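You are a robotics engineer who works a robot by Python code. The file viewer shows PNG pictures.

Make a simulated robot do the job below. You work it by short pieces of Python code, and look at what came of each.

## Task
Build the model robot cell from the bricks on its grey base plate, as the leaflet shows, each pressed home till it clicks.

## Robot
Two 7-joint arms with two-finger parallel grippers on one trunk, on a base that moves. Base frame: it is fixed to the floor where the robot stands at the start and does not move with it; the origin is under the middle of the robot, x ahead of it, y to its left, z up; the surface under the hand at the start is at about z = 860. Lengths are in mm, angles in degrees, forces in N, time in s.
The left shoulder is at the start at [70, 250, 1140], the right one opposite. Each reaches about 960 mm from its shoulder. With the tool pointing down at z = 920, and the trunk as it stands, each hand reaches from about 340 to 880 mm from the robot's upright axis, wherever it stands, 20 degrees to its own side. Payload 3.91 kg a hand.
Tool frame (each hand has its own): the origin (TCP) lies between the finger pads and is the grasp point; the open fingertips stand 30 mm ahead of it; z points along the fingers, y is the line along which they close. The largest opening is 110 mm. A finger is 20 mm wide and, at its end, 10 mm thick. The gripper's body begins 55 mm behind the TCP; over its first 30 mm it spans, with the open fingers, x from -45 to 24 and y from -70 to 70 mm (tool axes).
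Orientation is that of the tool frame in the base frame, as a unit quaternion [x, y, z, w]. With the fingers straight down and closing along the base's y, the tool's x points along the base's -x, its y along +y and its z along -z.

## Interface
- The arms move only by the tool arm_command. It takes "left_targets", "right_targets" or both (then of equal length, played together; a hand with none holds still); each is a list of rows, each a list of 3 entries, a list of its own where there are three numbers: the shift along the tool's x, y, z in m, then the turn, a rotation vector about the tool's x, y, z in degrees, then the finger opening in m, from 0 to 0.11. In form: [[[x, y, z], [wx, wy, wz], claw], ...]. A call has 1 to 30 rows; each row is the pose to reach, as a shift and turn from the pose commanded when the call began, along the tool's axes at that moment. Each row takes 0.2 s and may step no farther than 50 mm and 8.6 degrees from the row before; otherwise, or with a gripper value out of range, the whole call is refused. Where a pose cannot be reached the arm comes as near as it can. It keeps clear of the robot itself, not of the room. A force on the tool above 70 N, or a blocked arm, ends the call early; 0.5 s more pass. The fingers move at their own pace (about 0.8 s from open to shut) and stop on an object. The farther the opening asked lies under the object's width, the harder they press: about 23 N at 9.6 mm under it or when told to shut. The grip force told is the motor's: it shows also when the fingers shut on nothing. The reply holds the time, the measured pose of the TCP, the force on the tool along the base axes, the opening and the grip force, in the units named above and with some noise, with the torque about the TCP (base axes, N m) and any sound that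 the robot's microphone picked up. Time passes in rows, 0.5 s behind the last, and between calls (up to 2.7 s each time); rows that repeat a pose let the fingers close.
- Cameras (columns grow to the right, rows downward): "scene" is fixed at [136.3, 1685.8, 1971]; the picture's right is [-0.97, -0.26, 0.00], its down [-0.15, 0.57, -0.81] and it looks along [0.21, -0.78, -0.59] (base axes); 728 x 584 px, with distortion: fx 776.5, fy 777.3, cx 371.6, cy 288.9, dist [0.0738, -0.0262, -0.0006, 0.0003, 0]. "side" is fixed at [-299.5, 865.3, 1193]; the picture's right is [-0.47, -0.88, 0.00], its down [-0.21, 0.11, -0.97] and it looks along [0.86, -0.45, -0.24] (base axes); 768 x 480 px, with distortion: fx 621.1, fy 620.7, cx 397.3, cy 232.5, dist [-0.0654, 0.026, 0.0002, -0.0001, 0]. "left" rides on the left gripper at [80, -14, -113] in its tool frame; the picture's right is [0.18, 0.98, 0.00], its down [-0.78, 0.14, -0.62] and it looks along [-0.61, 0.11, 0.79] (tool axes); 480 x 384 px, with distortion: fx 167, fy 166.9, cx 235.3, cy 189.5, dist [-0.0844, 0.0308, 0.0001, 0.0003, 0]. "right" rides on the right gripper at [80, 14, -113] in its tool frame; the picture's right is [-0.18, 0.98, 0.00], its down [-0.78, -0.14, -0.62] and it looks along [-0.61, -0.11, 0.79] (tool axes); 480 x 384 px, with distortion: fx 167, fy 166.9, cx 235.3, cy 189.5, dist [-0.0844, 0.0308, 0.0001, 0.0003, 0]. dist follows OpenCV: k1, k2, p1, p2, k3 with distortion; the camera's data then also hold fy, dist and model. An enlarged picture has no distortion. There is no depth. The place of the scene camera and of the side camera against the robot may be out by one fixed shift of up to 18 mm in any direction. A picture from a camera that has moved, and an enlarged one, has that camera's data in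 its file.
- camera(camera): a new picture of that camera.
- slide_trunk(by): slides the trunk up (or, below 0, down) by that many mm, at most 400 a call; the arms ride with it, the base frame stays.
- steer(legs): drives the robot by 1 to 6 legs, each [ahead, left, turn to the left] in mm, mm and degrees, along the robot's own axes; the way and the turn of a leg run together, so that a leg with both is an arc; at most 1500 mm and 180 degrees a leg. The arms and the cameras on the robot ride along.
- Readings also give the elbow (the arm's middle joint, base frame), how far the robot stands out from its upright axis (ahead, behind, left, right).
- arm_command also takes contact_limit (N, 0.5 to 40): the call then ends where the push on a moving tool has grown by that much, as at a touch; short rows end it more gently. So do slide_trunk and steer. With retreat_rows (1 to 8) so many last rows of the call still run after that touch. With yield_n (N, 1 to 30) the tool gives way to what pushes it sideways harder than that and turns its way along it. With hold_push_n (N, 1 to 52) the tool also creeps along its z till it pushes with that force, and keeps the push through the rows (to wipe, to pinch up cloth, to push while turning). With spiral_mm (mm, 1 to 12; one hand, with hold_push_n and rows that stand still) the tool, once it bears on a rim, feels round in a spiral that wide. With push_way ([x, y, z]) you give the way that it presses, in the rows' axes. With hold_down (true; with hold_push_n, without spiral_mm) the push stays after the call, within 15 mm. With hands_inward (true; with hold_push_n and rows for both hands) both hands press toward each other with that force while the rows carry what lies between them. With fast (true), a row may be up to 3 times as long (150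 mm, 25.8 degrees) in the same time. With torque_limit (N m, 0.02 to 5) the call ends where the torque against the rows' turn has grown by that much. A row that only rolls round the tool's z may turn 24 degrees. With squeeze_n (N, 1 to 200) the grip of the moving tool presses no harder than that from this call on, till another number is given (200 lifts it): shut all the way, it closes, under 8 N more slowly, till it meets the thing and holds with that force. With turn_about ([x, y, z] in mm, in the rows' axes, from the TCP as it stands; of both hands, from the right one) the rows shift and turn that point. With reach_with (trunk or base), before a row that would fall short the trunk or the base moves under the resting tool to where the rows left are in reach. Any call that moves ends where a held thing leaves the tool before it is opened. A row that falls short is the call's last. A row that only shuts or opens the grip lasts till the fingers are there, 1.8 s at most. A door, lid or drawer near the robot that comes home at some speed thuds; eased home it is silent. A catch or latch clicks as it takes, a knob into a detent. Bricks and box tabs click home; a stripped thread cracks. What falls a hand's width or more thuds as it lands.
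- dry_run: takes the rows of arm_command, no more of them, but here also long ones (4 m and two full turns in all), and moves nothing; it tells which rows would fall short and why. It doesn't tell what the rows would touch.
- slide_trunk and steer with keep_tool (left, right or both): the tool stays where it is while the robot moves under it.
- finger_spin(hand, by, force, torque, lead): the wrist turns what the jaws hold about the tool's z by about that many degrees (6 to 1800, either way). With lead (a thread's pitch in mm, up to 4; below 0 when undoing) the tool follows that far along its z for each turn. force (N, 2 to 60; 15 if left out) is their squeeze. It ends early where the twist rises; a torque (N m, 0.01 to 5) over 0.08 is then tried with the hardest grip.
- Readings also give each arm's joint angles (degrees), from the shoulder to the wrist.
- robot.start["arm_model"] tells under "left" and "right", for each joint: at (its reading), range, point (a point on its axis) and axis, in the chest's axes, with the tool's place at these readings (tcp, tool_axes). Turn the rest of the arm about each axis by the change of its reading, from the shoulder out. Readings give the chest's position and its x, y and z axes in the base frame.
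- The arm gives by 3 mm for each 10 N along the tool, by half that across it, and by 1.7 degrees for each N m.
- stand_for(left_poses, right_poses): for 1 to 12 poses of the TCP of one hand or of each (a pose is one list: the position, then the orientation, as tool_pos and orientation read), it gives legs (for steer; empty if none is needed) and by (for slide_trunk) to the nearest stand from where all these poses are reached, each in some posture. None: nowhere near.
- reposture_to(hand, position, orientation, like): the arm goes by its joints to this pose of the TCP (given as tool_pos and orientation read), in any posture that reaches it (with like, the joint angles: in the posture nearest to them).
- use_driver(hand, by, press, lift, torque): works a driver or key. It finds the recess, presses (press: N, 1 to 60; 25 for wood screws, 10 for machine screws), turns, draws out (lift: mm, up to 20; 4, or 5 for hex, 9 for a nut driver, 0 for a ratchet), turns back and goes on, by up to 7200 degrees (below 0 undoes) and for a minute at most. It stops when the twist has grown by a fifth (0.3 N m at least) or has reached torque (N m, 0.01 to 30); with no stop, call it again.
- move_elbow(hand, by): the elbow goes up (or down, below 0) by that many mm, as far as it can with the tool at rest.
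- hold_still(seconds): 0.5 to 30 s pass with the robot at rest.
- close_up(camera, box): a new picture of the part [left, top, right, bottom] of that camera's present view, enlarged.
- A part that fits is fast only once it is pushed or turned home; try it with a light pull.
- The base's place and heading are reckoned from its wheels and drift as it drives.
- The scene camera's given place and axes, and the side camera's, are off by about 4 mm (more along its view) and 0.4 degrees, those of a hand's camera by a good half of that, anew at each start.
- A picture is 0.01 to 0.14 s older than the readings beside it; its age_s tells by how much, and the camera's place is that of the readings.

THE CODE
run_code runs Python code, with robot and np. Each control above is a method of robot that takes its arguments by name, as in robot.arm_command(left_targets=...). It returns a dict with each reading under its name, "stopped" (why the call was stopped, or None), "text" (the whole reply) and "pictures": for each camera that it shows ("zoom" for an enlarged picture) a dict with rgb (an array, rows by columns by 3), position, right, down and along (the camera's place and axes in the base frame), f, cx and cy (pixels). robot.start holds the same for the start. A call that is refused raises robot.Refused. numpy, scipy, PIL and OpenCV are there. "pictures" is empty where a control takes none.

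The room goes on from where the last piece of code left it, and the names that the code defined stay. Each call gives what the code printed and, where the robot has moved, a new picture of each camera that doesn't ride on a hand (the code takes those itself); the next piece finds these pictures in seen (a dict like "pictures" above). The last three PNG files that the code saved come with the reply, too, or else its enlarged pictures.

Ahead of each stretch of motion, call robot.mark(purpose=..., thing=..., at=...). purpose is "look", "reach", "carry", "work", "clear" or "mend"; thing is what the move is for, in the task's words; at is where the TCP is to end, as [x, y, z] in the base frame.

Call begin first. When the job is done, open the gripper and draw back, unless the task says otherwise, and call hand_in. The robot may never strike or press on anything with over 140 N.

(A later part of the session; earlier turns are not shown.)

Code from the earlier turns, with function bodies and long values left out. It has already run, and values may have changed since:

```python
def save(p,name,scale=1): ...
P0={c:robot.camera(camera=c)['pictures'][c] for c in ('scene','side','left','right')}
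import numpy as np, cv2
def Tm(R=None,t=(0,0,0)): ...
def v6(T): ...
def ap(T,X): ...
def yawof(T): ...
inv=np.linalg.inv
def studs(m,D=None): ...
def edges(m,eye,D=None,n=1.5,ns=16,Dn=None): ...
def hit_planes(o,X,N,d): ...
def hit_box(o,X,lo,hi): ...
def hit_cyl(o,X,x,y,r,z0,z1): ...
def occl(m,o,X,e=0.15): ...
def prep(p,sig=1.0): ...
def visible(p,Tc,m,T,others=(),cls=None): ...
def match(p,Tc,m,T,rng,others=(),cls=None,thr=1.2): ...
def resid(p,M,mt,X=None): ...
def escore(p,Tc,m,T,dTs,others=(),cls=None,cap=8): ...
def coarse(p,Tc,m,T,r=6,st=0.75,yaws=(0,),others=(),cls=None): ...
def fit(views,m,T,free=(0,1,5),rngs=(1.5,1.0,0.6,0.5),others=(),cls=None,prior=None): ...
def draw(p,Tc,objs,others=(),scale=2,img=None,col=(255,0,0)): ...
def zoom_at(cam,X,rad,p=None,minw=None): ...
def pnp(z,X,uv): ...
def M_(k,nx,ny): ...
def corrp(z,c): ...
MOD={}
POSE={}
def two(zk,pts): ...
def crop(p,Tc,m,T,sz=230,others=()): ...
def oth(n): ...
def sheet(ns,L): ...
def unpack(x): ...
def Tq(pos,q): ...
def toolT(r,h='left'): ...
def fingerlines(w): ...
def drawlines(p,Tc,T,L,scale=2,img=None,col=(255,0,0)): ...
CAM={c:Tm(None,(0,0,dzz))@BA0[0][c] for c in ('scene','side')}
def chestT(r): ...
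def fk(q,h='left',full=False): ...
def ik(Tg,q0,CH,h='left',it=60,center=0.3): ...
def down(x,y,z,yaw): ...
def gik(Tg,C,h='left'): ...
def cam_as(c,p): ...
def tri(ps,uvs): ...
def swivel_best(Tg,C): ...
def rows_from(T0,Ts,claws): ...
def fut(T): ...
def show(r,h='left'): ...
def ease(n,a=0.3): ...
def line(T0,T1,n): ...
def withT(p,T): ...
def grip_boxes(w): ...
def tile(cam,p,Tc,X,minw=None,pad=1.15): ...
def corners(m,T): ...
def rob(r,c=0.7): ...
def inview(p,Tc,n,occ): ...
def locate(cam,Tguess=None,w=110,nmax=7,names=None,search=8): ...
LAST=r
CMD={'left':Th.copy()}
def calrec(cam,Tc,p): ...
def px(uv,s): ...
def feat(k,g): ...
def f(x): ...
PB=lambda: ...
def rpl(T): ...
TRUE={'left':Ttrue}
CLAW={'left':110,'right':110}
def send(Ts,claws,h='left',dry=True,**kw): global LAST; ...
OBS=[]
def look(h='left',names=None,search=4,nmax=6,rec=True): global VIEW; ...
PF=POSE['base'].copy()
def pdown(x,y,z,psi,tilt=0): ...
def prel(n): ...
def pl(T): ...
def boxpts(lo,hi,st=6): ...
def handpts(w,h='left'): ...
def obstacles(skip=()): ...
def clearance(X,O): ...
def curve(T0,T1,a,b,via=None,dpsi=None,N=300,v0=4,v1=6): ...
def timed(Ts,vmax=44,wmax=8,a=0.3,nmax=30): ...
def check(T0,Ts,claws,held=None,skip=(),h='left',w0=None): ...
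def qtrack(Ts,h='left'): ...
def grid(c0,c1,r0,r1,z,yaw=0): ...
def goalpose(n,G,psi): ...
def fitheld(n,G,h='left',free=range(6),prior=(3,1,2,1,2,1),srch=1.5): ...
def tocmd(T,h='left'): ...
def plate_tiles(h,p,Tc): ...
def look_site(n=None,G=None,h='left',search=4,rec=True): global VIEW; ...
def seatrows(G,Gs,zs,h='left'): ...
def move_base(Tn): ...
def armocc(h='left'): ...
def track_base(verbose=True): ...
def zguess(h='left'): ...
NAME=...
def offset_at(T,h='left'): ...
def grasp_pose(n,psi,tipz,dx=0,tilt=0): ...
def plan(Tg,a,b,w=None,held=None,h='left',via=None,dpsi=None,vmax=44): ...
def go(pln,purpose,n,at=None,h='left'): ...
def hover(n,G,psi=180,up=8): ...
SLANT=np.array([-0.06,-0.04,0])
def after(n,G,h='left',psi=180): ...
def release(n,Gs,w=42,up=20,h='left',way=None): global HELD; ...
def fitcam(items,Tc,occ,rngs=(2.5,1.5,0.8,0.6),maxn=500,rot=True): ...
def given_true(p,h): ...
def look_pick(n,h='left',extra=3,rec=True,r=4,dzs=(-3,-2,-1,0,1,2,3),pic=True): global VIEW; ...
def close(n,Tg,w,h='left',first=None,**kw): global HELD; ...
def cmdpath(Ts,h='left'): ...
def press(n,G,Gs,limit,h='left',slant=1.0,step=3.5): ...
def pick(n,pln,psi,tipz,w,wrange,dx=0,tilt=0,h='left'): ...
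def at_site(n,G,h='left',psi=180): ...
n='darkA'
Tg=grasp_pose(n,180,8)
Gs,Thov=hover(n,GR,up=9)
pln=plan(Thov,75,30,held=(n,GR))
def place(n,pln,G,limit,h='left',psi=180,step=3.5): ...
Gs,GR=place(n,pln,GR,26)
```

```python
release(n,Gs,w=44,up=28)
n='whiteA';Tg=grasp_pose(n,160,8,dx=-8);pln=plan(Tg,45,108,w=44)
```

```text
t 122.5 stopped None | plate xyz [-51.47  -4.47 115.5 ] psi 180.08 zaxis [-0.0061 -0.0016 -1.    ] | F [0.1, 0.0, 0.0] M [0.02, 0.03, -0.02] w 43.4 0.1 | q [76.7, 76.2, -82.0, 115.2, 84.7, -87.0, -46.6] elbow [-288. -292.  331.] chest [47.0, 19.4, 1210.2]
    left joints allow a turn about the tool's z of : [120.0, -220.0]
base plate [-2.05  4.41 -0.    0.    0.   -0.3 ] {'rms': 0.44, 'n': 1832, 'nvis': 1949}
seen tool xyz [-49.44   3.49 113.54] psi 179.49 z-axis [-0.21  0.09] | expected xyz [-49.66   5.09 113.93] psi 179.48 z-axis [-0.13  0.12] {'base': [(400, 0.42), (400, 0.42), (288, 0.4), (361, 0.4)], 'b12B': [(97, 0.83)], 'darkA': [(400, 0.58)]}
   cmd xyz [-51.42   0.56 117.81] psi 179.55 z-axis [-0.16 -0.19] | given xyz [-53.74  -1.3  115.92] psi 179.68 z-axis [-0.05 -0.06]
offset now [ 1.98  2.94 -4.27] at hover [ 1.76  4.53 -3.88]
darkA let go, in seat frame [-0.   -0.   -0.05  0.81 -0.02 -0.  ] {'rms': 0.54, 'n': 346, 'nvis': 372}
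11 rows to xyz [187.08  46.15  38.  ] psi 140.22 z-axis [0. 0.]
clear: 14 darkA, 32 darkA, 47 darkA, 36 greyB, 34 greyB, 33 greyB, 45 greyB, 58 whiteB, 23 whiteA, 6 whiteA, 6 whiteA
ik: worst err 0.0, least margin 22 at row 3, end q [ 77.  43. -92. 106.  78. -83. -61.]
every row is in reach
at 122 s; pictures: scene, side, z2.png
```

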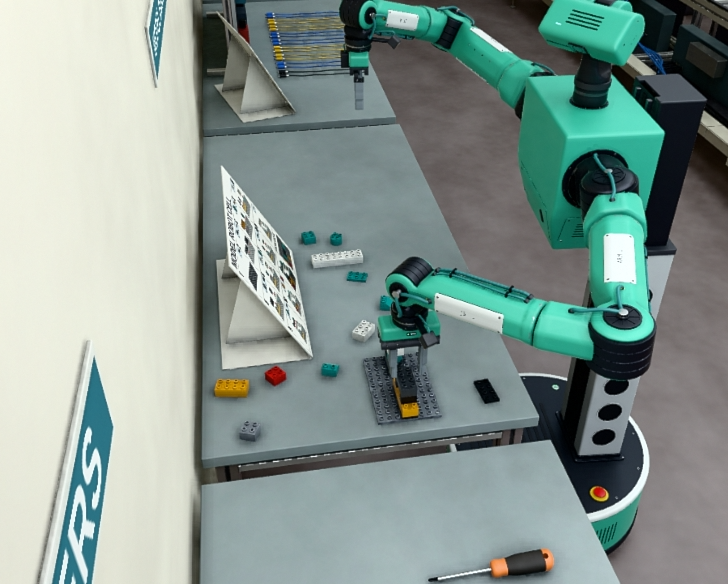

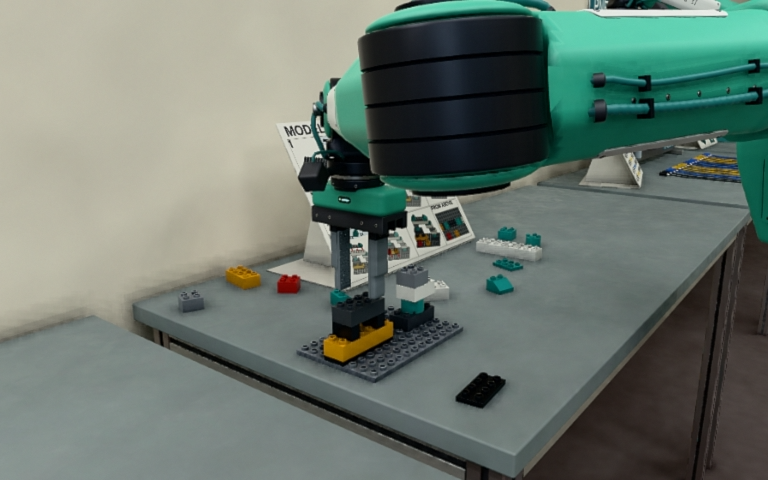

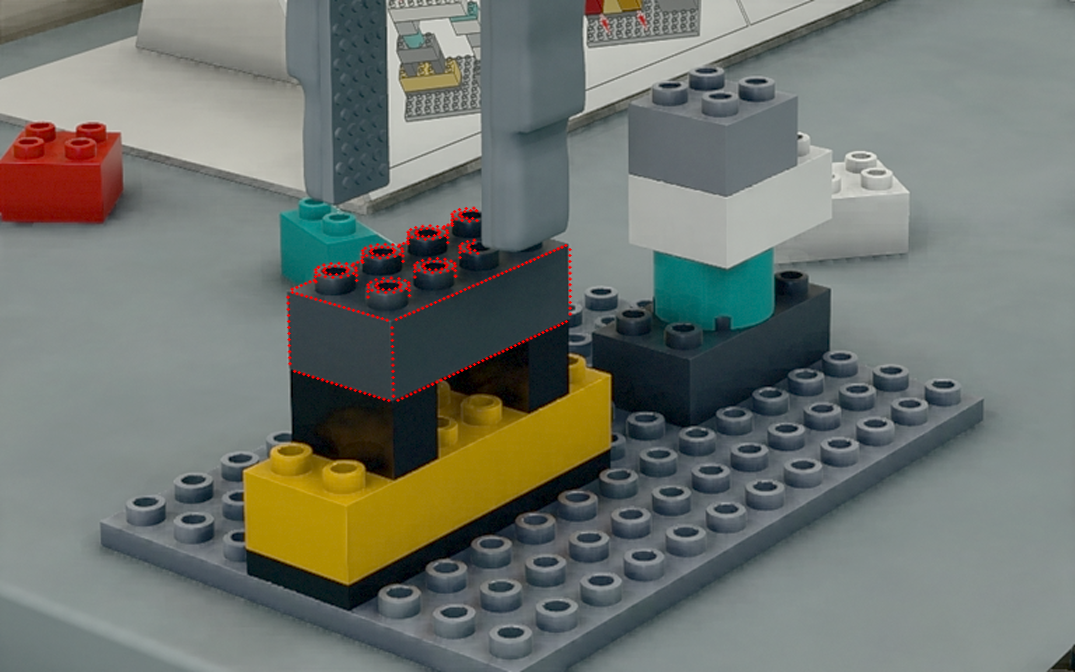

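```python
GR=pick(n,pln,160,8,20,(28,33),dx=-8)
Gs,Thov=hover(n,GR,up=9);pln=plan(Thov,120,28,held=(n,GR))
```

```text
t 125.3 stopped None | plate xyz [184.46  42.96  39.2 ] psi 140.53 zaxis [-0.0035 -0.0028 -1.    ] | F [-0.1, 0.1, 0.6] M [0.01, -0.02, 0.02] w 43.4 0.1 | q [73.3, 43.1, -86.8, 106.2, 75.8, -85.6, -61.7] elbow [-151. -119.  264.] chest [47.5, 19.2, 1210.4]
    left joints allow a turn about the tool's z of : [110.0, -250.0]
seen tool xyz [185.7   47.71  37.76] psi 140.01 z-axis [-0.04 -0.15] | expected xyz [187.08  46.15  38.  ] psi 140.22 z-axis [-0.  0.] {'whiteA': [(300, 0.57)], 'base': [(300, 0.68)]}
   cmd xyz [183.77  43.41  41.88] psi 140.31 z-axis [-0.13  0.01] | given xyz [181.8   44.1   39.71] psi 140.20 z-axis [-0.07 -0.26]
held whiteA in tool [ 5.91 -0.32 37.76] rot [-0.14 -0.06  0.14] {'rms': 0.56, 'n': 337, 'nvis': 351}
left to go [-0.93 -1.95  0.24]
t 126.4 stopped None | plate xyz [185.84  40.45  40.1 ] psi 140.53 zaxis [-0.0054 -0.0033 -1.    ] | F [0.1, -0.1, 0.1] M [-0.03, -0.03, -0.01] w 30.7 23.3 | q [73.3, 42.9, -86.8, 106.4, 75.9, -85.8, -61.4] elbow [-147. -117.  267.] chest [47.6, 19.2, 1210.4]
    left_mean force : [0.01, 0.41, 0.08]
    right_mean force : [-0.13, -0.21, -0.21]
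    left joints allow a turn about the tool's z of : [110.0, -250.0]
seen tool xyz [187.43  45.98  37.57] psi 139.98 z-axis [-0.15 -0.2 ] | expected xyz [187.07  46.04  38.  ] psi 140.01 z-axis [-0.04 -0.15] {'whiteA': [(300, 0.53)], 'base': [(300, 0.69)]}
   cmd xyz [185.15  41.75  42.12] psi 140.31 z-axis [-0.13  0.01] | given xyz [183.02  43.06  39.92] psi 140.17 z-axis [-0.17 -0.32]
held whiteA in tool [ 8.26 -0.07 37.57] rot [-0.25 -0.02  0.16] {'rms': 0.53, 'n': 296, 'nvis': 311}
10 rows to xyz [ 62.2    4.28 130.27] psi 179.53 z-axis [ 0.01 -0.25]
clear: 6 table, 26 table, 61 table, 66 whiteB, 48 greyB, 34 greyB, 32 greyB, 31 greyB, 16 greyB, 4 greyB
ik: worst err 0.0, least margin 21 at row 3, end q [ 84.  64. -88. 118.  87. -89. -31.]
every row is in reach
at 126 s; pictures: scene, side, z1.png
```

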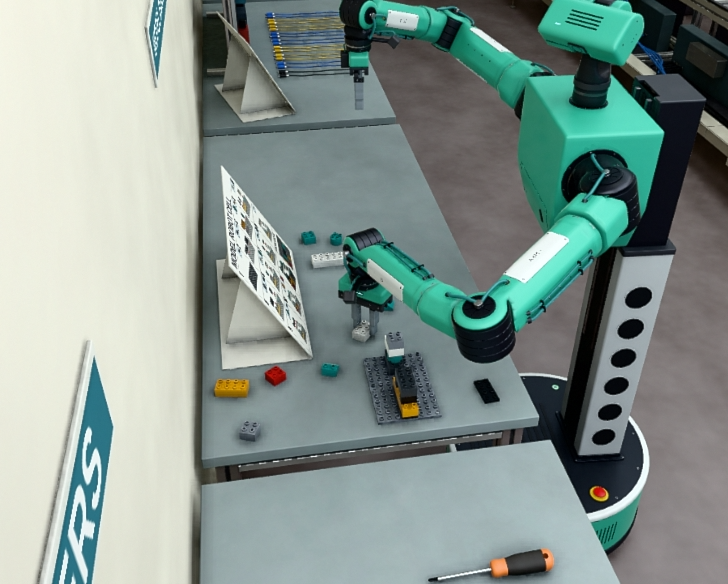

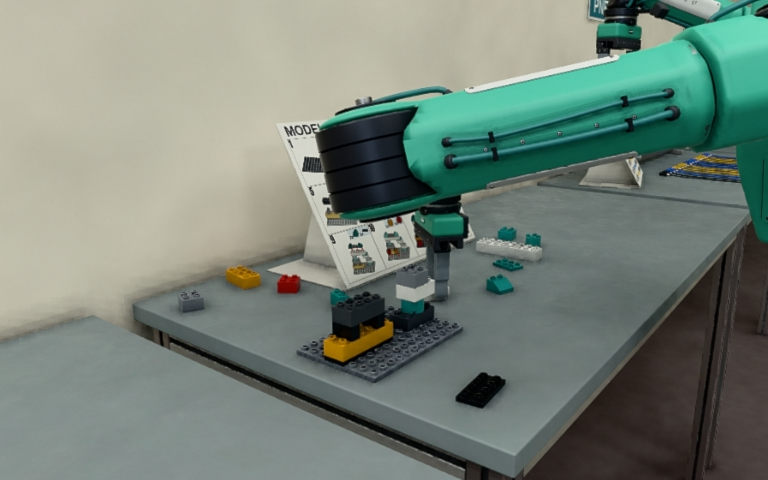

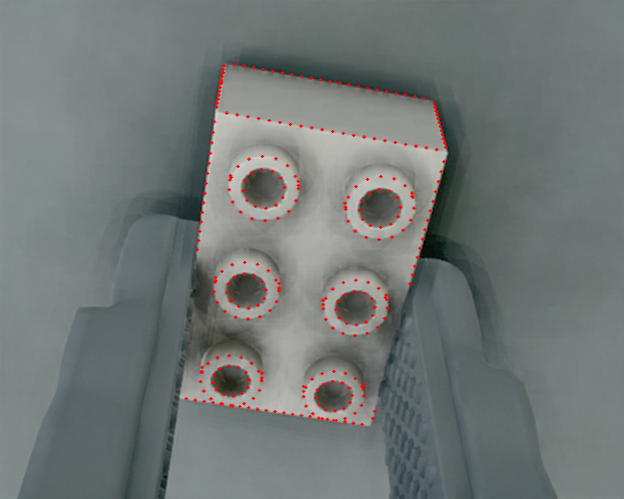

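```python
Gs,GR=place(n,pln,GR,21)
```

```text
t 128.8 stopped None | plate xyz [6.025e+01 5.000e-02 1.311e+02] psi 179.98 zaxis [-0.0063 -0.0088 -0.9999] | F [-0.2, 0.1, -0.1] M [0.01, 0.0, 0.02] w 30.7 23.6 | q [78.4, 63.1, -80.7, 118.3, 84.9, -92.0, -30.9] elbow [-245. -209.  313.] chest [46.8, 19.4, 1208.4]
    left joints allow a turn about the tool's z of : [140.0, -200.0]
base plate [-2.03  4.42 -0.    0.    0.   -0.3 ] {'rms': 0.45, 'n': 1805, 'nvis': 1952}
seen tool xyz [ 60.85   5.92 129.25] psi 179.47 z-axis [-0.24 -0.13] | expected xyz [ 62.2    4.28 130.27] psi 179.53 z-axis [ 0.01 -0.25] {'base': [(400, 0.47), (400, 0.46), (400, 0.39), (400, 0.36)], 'whiteB': [(16, 0.27)], 'greyB': [(21, 0.53)], 'darkA': [(272, 0.64)]}
   cmd xyz [ 59.81   1.24 134.39] psi 179.62 z-axis [-0.09 -0.33] | given xyz [ 58.04   2.45 130.94] psi 179.52 z-axis [-0.26 -0.43]
held whiteA in tool [ 8.28 -0.04 37.57] rot [-0.25 -0.02  0.17] {'rms': 0.49, 'n': 301, 'nvis': 311}
brick in seat frame (hand cam) [ 1.56 -1.73  8.02 -0.12 -0.25 -0.06]
   two cameras [ 1.93 -1.7   8.63 -0.12 -0.25 -0.12] 298 251 0.59
t 131.0 stopped stopped in row 8 (left hand): the force on the tool changed by as much as was asked; the commanded pose now lies on the row's line, as far along as the tool got | plate xyz [ 61.77  -1.88 125.6 ] psi 179.98 zaxis [-7.2e-03  1.0e-04 -1.0e+00] | F [2.1, -0.1, 1.4] M [0.01, -0.02, -0.02] w 30.7 23.6 | q [78.7, 63.1, -82.0, 118.8, 84.2, -90.8, -30.3] elbow [-245. -207.  315.] chest [47.8, 19.2, 1209.0]
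    left joints allow a turn about the tool's z of : [140.0, -200.0]
    stopped in row 8 (left hand) : the force on the tool changed by as much as was asked; the commanded pose now lies on the row's line, as far along as the tool got
base plate [-2.02  4.4  -0.    0.    0.   -0.31] {'rms': 0.44, 'n': 1818, 'nvis': 1952}
brick in seat frame (side cam) [ 0.    0.    4.19  0.3  -0.22 -0.  ] {'rms': 0.6, 'n': 246, 'nvis': 268}
seen tool xyz [ 62.39   4.33 124.22] psi 179.55 z-axis [-0.19  0.16] | expected xyz [ 62.76   4.2  124.22] psi 179.47 z-axis [-0.24 -0.13] {'base': [(400, 0.47), (400, 0.44), (400, 0.38), (400, 0.38)], 'whiteB': [(28, 0.31)], 'greyB': [(31, 0.34)], 'darkA': [(300, 0.62)]}
   cmd xyz [ 61.72  -0.47 125.76] psi 179.62 z-axis [-0.09 -0.33] | given xyz [ 60.45   1.15 125.82] psi 179.68 z-axis [-0.18 -0.1 ]
tool over its seat place [-0.23  0.05  3.57]
at 131 s; pictures: scene, side, z1.png, z2.png
```

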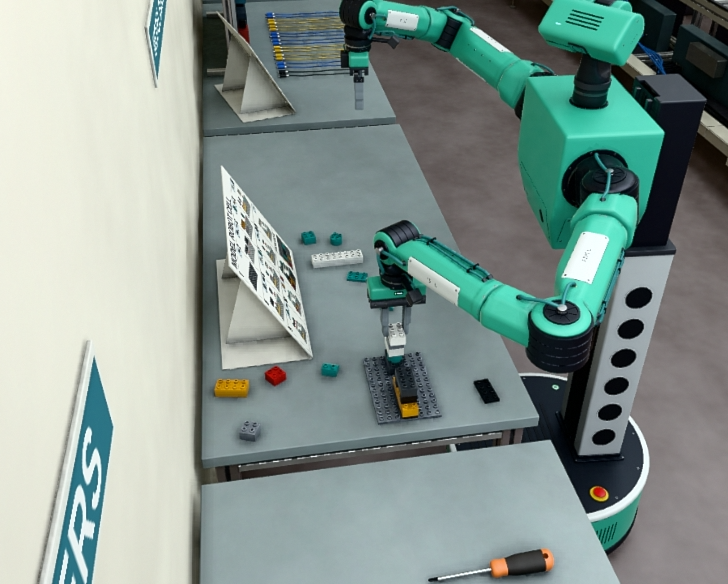

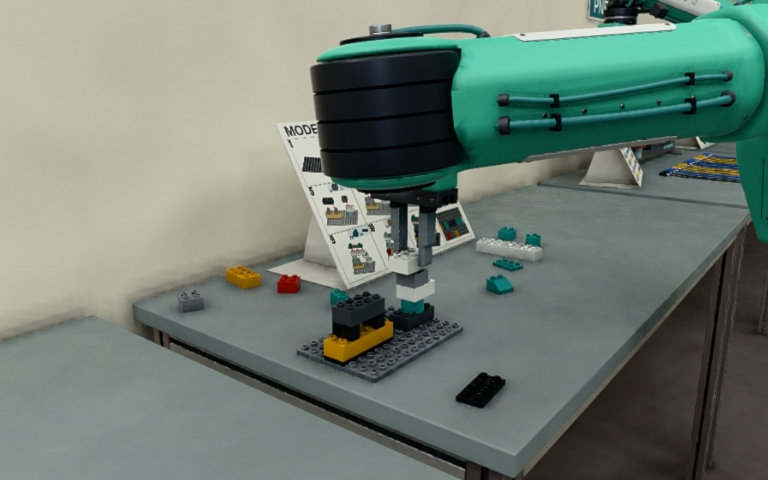

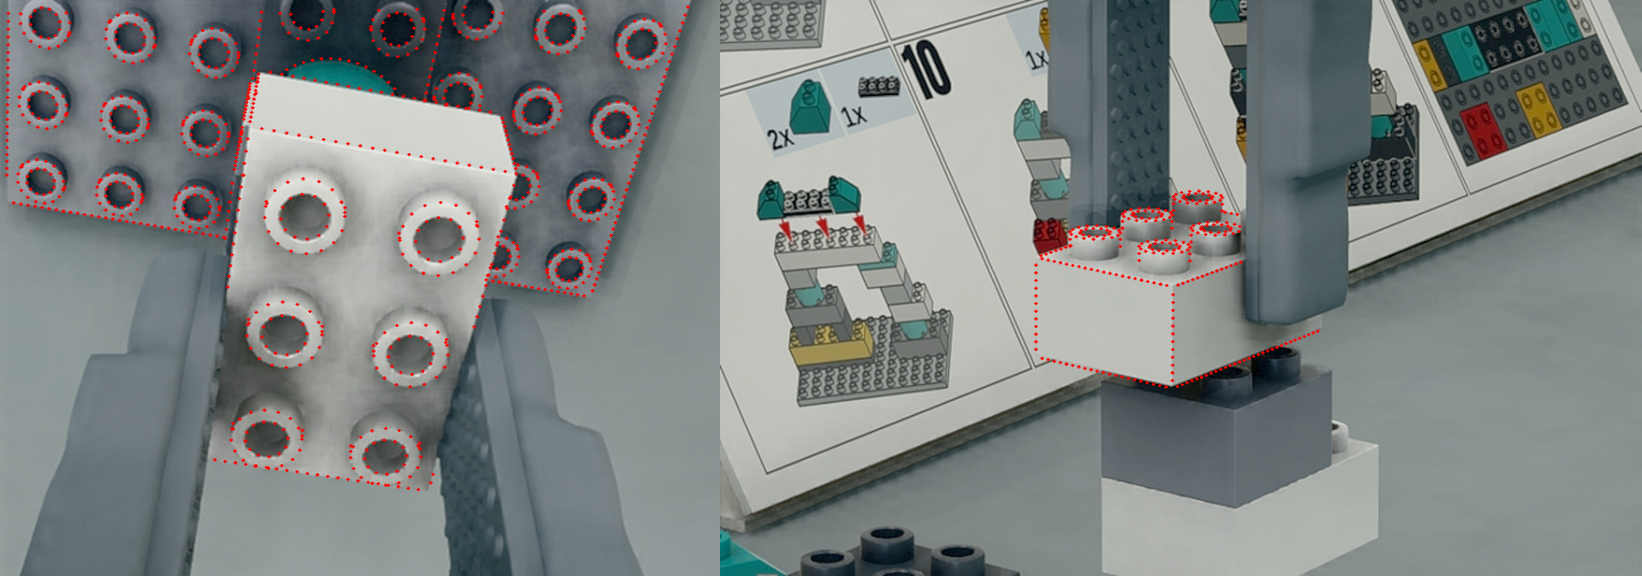

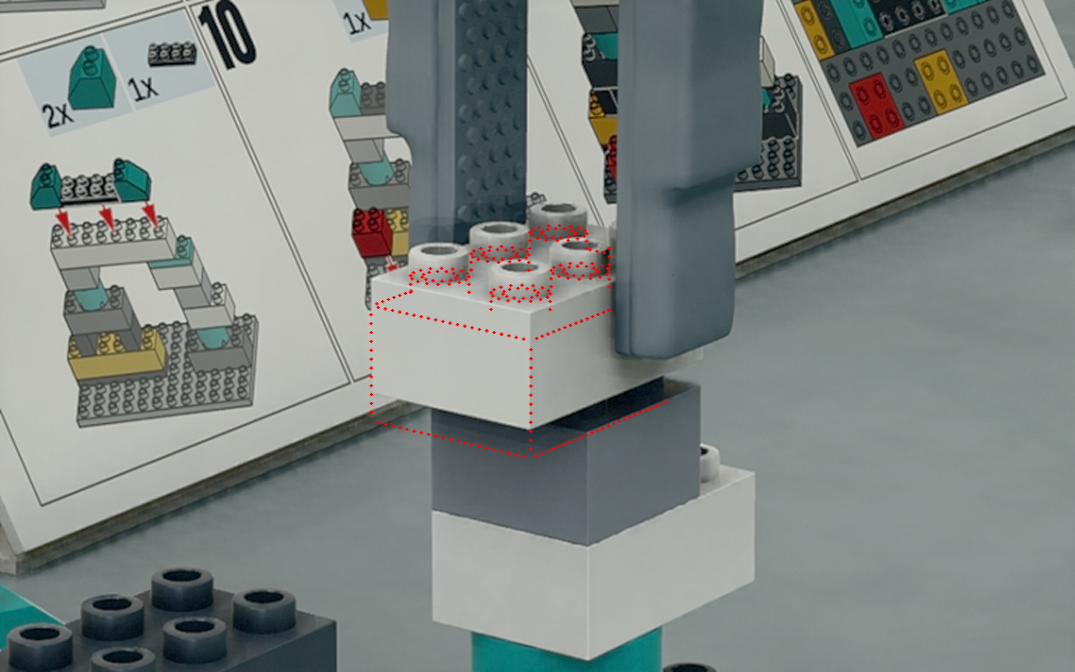

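```python
POSE[n]=Tm(None,(0,0,4.2))@Gs
X=np.vstack([corners(MOD[k],POSE[k]) for k in(n,'greyB','whiteB')])
zs=tile('side',P0['side'],CAM['side'],X,pad=1.1);zc=tile('scene',P0['scene'],CAM['scene'],X,pad=1.1);zh=tile('left',VIEW[1],VIEW[0],corners(MOD[n],POSE[n]),pad=1.3)
for k in(n,'greyB','whiteB','roundB','darkB'):
    occ=oth(k)+armocc()[:-1];T0=POSE[k] if k!=n else Gs
    for nm,vs in(('side+scene',[(zs,CAM['side']),(zc,CAM['scene'])]),('all',[(zs,CAM['side']),(zc,CAM['scene']),(zh,VIEW[0])])):
        try:
            T,info=fit(vs,MOD[k],POSE[k],free=(0,1,2,5),others=occ,rngs=(1.2,0.8,0.6,0.5))
            print(k,nm,(PF[:3,:3].T@(T[:3,3]-T0[:3,3])).round(2),round(yawof(T)-yawof(T0),2),info)
        except Exception as e: print(k,nm,e)
save(draw(zs,CAM['side'],[(MOD[k],POSE[k]) for k in(n,'greyB','whiteB')],armocc()[:-1],scale=2.2),'z1.png')
save(draw(zc,CAM['scene'],[(MOD[k],POSE[k]) for k in(n,'greyB','whiteB')],armocc()[:-1],scale=2),'z2.png')
print(LAST['text'])
```

```text
whiteA side+scene [0.74 0.64 3.99] 0.03 {'rms': 0.52, 'n': 546, 'nvis': 590}
whiteA all [-0.43  0.14  4.29] -0.22 {'rms': 0.69, 'n': 802, 'nvis': 910}
greyB side+scene [0.17 0.52 0.05] -0.39 {'rms': 0.47, 'n': 180, 'nvis': 184}
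greyB all [0.17 0.52 0.05] -0.39 {'rms': 0.47, 'n': 180, 'nvis': 184}
whiteB side+scene [0.24 0.34 0.54] 0.17 {'rms': 0.41, 'n': 238, 'nvis': 246}
whiteB all [0.24 0.34 0.54] 0.17 {'rms': 0.41, 'n': 238, 'nvis': 246}
roundB side+scene [0.55 0.26 0.65] -2.42 {'rms': 0.46, 'n': 85, 'nvis': 87}
roundB all [0.3  0.2  0.69] -4.22 {'rms': 0.5, 'n': 104, 'nvis': 108}
darkB side+scene [0.23 0.2  0.23] 0.11 {'rms': 0.53, 'n': 286, 'nvis': 345}
darkB all [0.05 0.17 0.29] 0.08 {'rms': 0.53, 'n': 388, 'nvis': 447}
t: 131.0
left_tool_pos: [401.6, 478.2, 983.4]
left_orientation: [0.539, 0.842, 0.002, -0.003]
left_ft_force: [2.1, -0.1, 1.4]
left_ft_torque: [0.01, -0.02, -0.02]
left_grip_width: 30.7
left_grasp_force: 23.6
left_joint angles: [78.7, 63.1, -82.0, 118.8, 84.2, -90.8, -30.3]
left_elbow: [87.0, 670.9, 1173.2]
right_tool_pos: [660.9, -155.1, 1205.9]
right_orientation: [-0.15, 0.989, -0.002, 0.0]
right_ft_force: [-0.6, 0.3, 0.7]
right_ft_torque: [0.02, 0.0, -0.02]
right_grip_width: 110.3
right_grasp_force: 0.0
right_joint angles: [110.0, 64.6, -86.2, 105.5, -75.5, 108.6, -133.3]
right_elbow: [484.2, -460.7, 1276.5]
left joints allow a turn about the tool's z of: [140.0, -200.0]
trunk travel left (down, up): [-646.0, 294.0]
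robot x, y, heading: [38.4, 18.6, 20.4]
stands out: [574.0, 290.0, 673.0, 678.0]
chest position: [47.8, 19.2, 1209.0]
chest axes: [[0.9374, 0.3482, -0.0031], [-0.3482, 0.9374, 0.0002], [0.003, 0.0009, 1.0]]
stopped in row 8 (left hand): the force on the tool changed by as much as was asked; the commanded pose now lies on the row's line, as far along as the tool got
at 131 s; pictures: z1.png, z2.png
```

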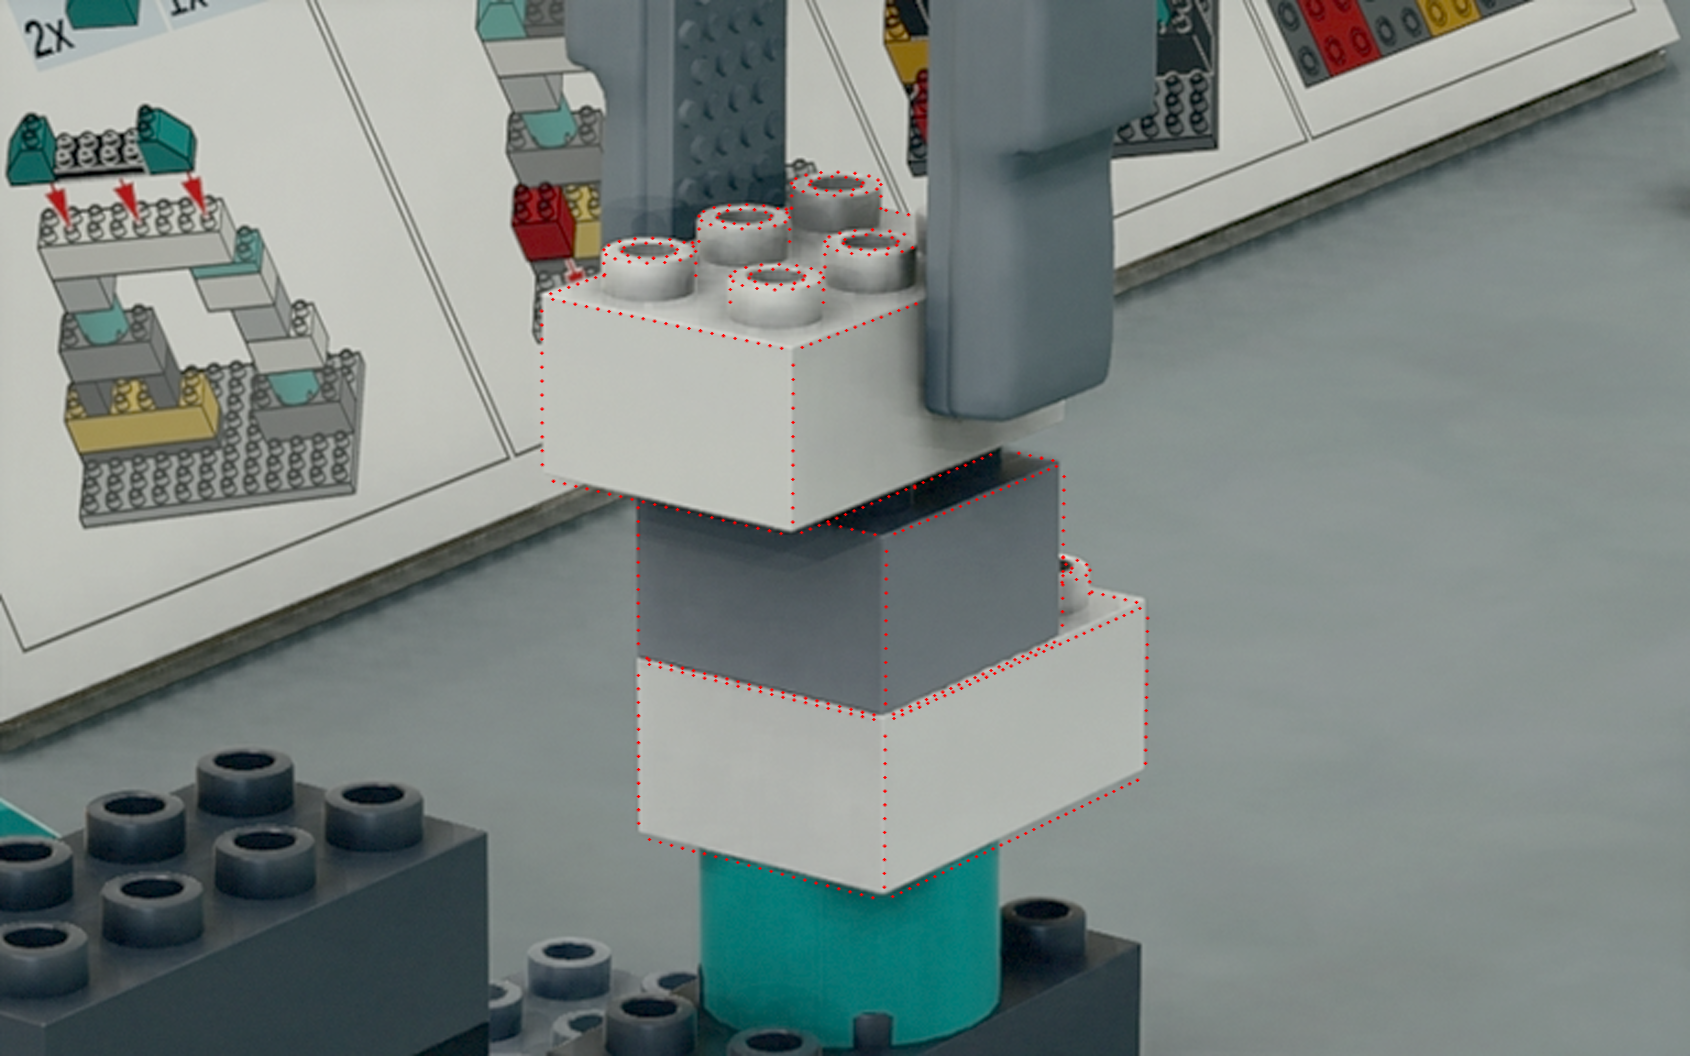

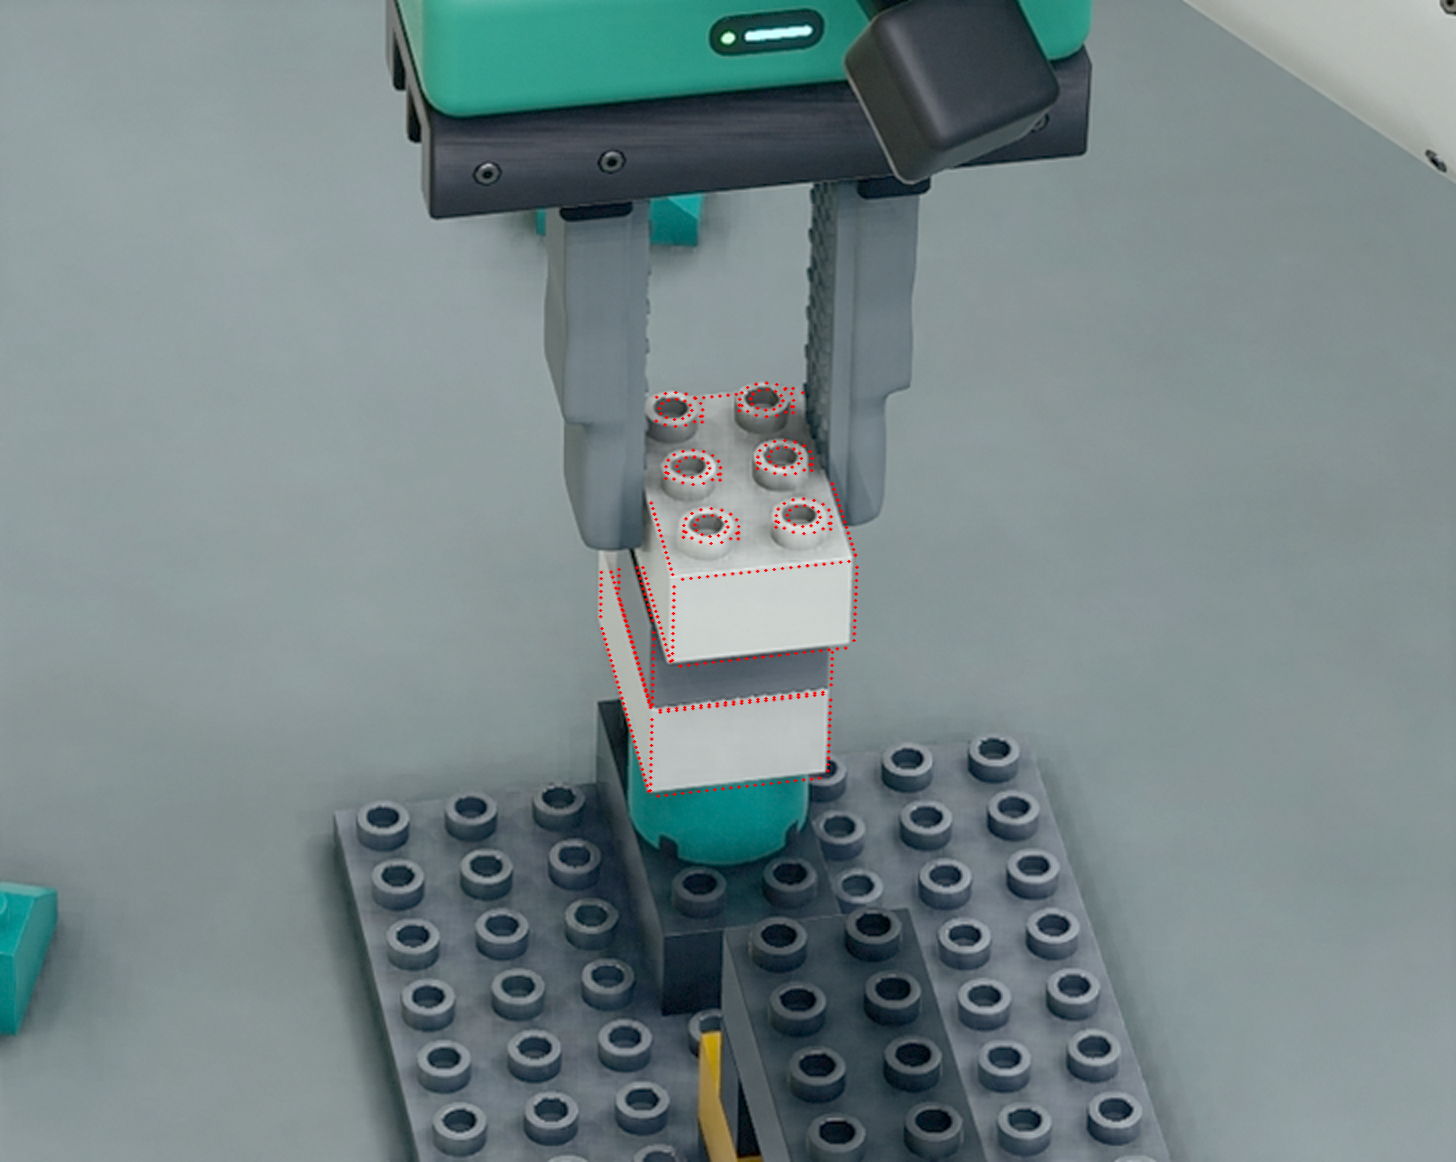

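```python
GR=GR.copy();GR[0,3]-=0.25
r=press(n,GR,Gs,21);Gs=after(n,GR)
```

```text
t 133.4 stopped stopped in row 9 (left hand): the force on the tool changed by as much as was asked; the commanded pose now lies on the row's line, as far along as the tool got | plate xyz [ 62.05  -1.21 121.7 ] psi 179.9 zaxis [-0.0017 -0.0011 -1.    ] | F [0.3, 1.1, 2.2] M [0.01, -0.03, 0.0] w 30.7 22.7 | q [78.0, 63.2, -81.7, 118.7, 83.9, -90.4, -30.6] elbow [-247. -213.  311.] chest [47.9, 19.3, 1209.0]
    left joints allow a turn about the tool's z of : [140.0, -200.0]
    heard : click
    stopped in row 9 (left hand) : the force on the tool changed by as much as was asked; the commanded pose now lies on the row's line, as far along as the tool got
base plate [-1.17  4.09 -0.    0.    0.   -0.5 ] {'rms': 0.43, 'n': 1781, 'nvis': 1928}
brick in seat frame (side cam) [-0.    0.   -0.07  1.04  0.13  0.  ] {'rms': 0.67, 'n': 243, 'nvis': 267}
seen tool xyz [ 63.07   3.78 120.53] psi 179.45 z-axis [0.12 0.14] | expected xyz [ 62.49   4.   120.23] psi 179.55 z-axis [-0.19  0.16] {'base': [(400, 0.47), (400, 0.42), (400, 0.39), (400, 0.37)], 'whiteB': [(26, 0.29)], 'greyB': [(29, 0.34)], 'darkA': [(293, 0.62)]}
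   cmd xyz [ 61.82  -0.8  125.77] psi 179.62 z-axis [-0.09 -0.33] | given xyz [ 60.58   0.53 122.46] psi 179.62 z-axis [ 0.14 -0.16]
tool over its seat place [-0.15  0.03 -0.13]
at 133 s; pictures: scene, side, z2.png
```

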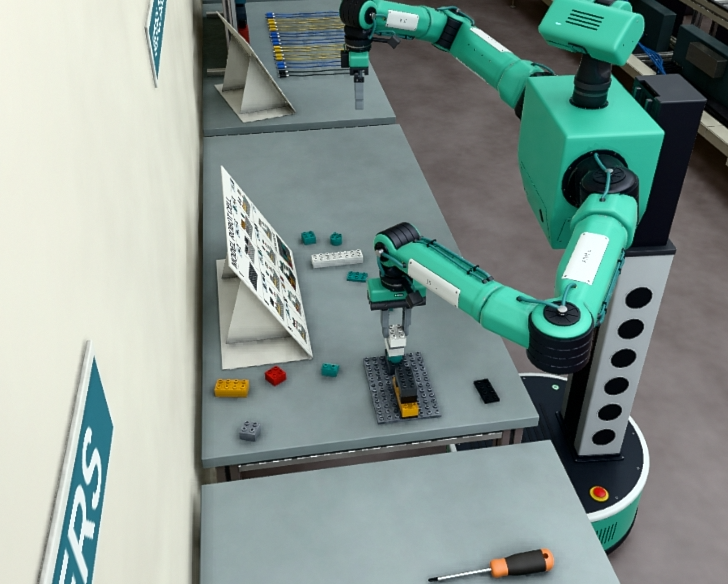

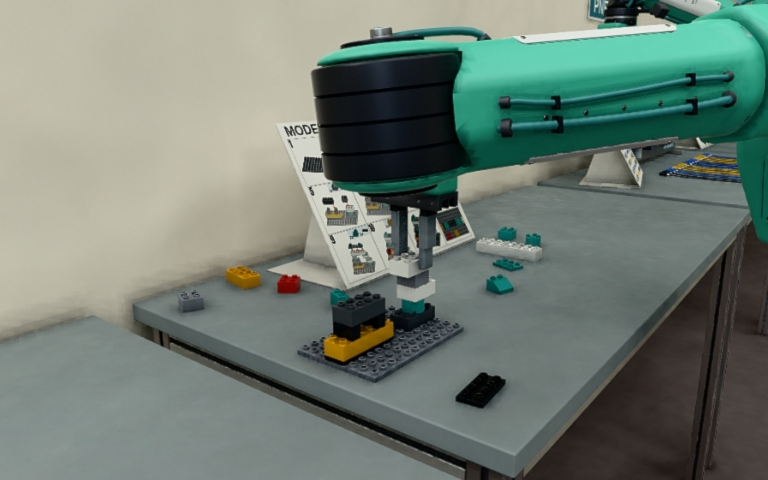

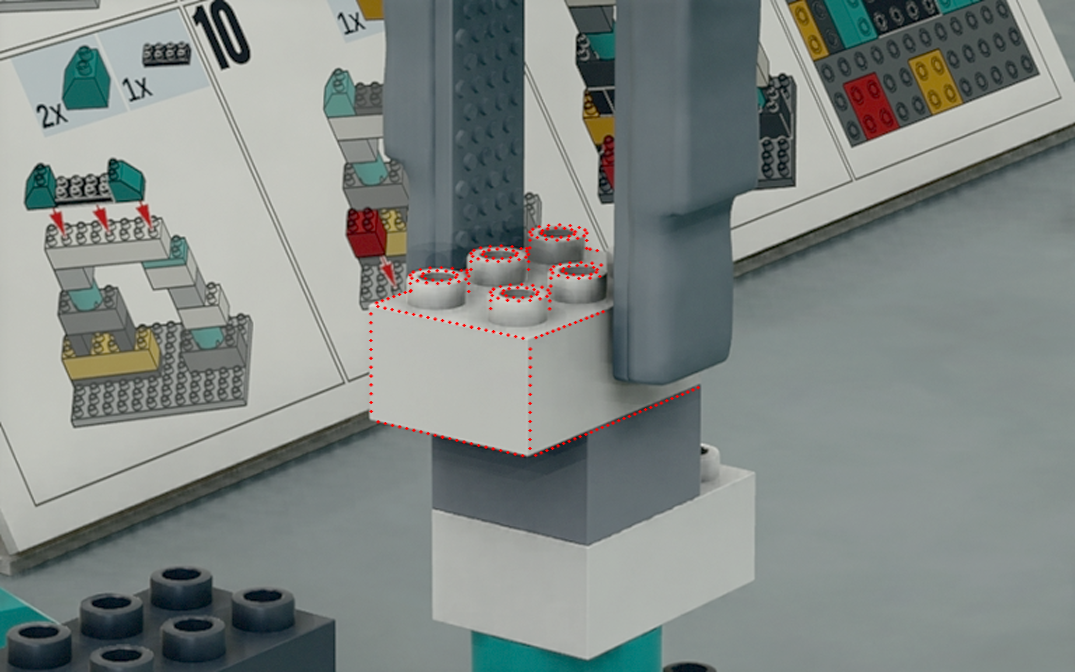

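```python
def offset_at(T,h='left'):
    o=[q for q in OBS if q['h']==h];X=np.array([q['cmd'][:3,3] for q in o]);D=np.array([q['true'][:3,3]-q['cmd'][:3,3] for q in o]);A=np.radians([yawof(q['cmd']) for q in o]);t=np.arange(len(o),dtype=float)
    def kf(X1,A1,t1,X2,A2,t2):
        d2=((X1[:,None]-X2[None])**2).sum(2);return 25+1.5*np.exp(-d2/(2*350**2))+0.3*np.cos(A1[:,None]-A2[None])+0.6*np.exp(-np.abs(t1[:,None]-t2[None])/8)
    Km=kf(X,A,t,X,A,t)+0.25*np.eye(len(X));return (kf(T[None,:3,3],np.radians([yawof(T)]),np.array([len(o)]),X,A,t)@np.linalg.solve(Km,D))[0]
def press(n,G,Gs,limit,h='left',slant=1.0,step=3.5):
    z0=(TRUE[h]@G)[2,3]-Gs[2,3];depth=3-(limit*0.47+10)
    zs=([(z0+5.6)/2] if z0>7 else [])+[5.6,4.8,4.0,2.8,0.6]+list(np.arange(0.6-step,depth-step,-step))
    Ts=seatrows(G,Gs,zs,h);Ts=[Tm(None,PF[:3,:3]@SLANT*slant*max(0,3-z))@T for T,z in zip(Ts,zs)]
    C0=Ts[zs.index(2.8)].copy();d=TRUE[h][:3,3]-CMD[h][:3,3]
    robot.mark(purpose='work',thing=NAME[n],at=(Gs@inv(G))[:3,3].round().tolist())
    r=send(Ts,[CLAW[h]]*len(Ts),h,dry=False,contact_limit=limit)
    if r['stopped']:
        CMD[h]=Tm(None,(0,0,-2.8))@C0;TRUE[h]=Tm(TRUE[h][:3,:3],CMD[h][:3,3]+d)
    return r
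def place(n,pln,G,limit,h='left',psi=180,step=3.5,tol=1.1):
    Gs=goalpose(n,G,psi);go(pln,'carry',n,Gs@inv(G),h=h);Gs,G2=at_site(n,G,h,psi)
    return finish(n,G,G2,Gs,limit,h,psi,step,tol)
def finish(n,G,G2,Gs,limit,h='left',psi=180,step=3.5,tol=1.1):
    e=v6(inv(Gs)@TRUE[h]@G2)
    assert np.linalg.norm(e[:2])<4 and 5.5<e[2]<14 and np.abs(e[3:]).max()<1.2 and np.linalg.norm((G2-G)[:3,3])<2.6,e
    G2=G2.copy();G2[0,3]-=0.25
    e=v6(inv(Gs)@TRUE[h]@G2)
    if np.linalg.norm(e[:2])>tol:
        zt=min(6.2,e[2]-0.3);Ts=seatrows(G2,Gs,[(e[2]+zt)/2,zt],h);send(Ts,[CLAW[h]]*2,h,dry=False)
        look_site(n,G2,h,search=2);e=v6(inv(Gs)@TRUE[h]@G2);print('after trimming',e.round(2));assert np.linalg.norm(e[:2])<1.5
    r=press(n,G2,Gs,limit,h,step=step);return after(n,G2,h,psi),G2
def armclear(Cs_,h='left'):
    """upper arm and forearm, as tracked by my solver, against the things on the table"""
    q=np.array(LAST[h+'_joint angles']);C=chestT(LAST);O=obstacles();best=(1e9,None)
    for T in Cs_:
        q,e,mg=ik(T,q,C,h,it=10,center=0.0);pts=ap(C,fk(q,h,True)[1])
        X=np.vstack([pts[1]+(pts[3]-pts[1])*np.linspace(0,1,14)[:,None],pts[3]+(pts[5]-pts[3])*np.linspace(0,1,14)[:,None]])
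        c=clearance(X,O);best=min(best,c,key=lambda v:v[0])
    print('arm axis clears by %.0f (%s); last elbow %s'%(*best,ap(inv(PF),pts[3]).round(0)))
release(n,Gs,w=44,up=26)
n='roundA';Tg=grasp_pose(n,190,8);pln=plan(Tg,14,95,w=44);armclear(pln[1])
```

```text
t 135.2 stopped None | plate xyz [ 61.7   -2.25 148.5 ] psi 180.08 zaxis [-0.0017 -0.0011 -1.    ] | F [-0.6, -0.6, 0.7] M [0.01, 0.0, 0.0] w 44.8 0.0 | q [79.9, 63.3, -80.0, 119.1, 86.4, -93.0, -30.3] elbow [-246. -211.  322.] chest [47.9, 19.4, 1209.2]
    left joints allow a turn about the tool's z of : [140.0, -200.0]
base plate [-1.2   4.02 -0.    0.    0.   -0.51] {'rms': 0.44, 'n': 1822, 'nvis': 1952}
seen tool xyz [ 63.36   3.02 145.96] psi 179.45 z-axis [-0.08  0.17] | expected xyz [ 62.86   3.87 147.09] psi 179.45 z-axis [0.12 0.14] {'base': [(400, 0.48), (400, 0.46), (400, 0.38), (400, 0.39)], 'whiteB': [(86, 0.21)], 'greyB': [(66, 0.25)], 'darkA': [(293, 0.61)], 'whiteA': [(381, 0.43)]}
   cmd xyz [ 61.82  -0.8  152.23] psi 179.62 z-axis [-0.09 -0.33] | given xyz [ 60.14   0.47 149.1 ] psi 179.53 z-axis [ 0.09 -0.1 ]
offset now [ 1.54  3.83 -6.27] at hover [ 1.04  4.68 -5.14]
whiteA let go, in seat frame [ 0.   -0.    0.04  0.78  0.35  0.  ] {'rms': 0.54, 'n': 300, 'nvis': 347}
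17 rows to xyz [570.2   59.03  38.  ] psi 234.18 z-axis [0. 0.]
clear: 14 whiteA, 18 whiteA, 23 whiteA, 48 whiteA, 85 whiteA, 97 slopeB, 95 slopeB, 95 slopeB, 103 tealp, 90 white28, 85 white28, 81 white28, 70 roundA, 42 roundA, 13 roundA, 6 roundA, 6 roundA
ik: worst err 0.0, least margin 11 at row 16, end q [ 81. -12. -96.  58.  85. -82.  40.]
every row is in reach
arm axis clears by 197 (whiteA); last elbow [216. -59. 260.]
at 135 s; pictures: scene, side, z2.png
```

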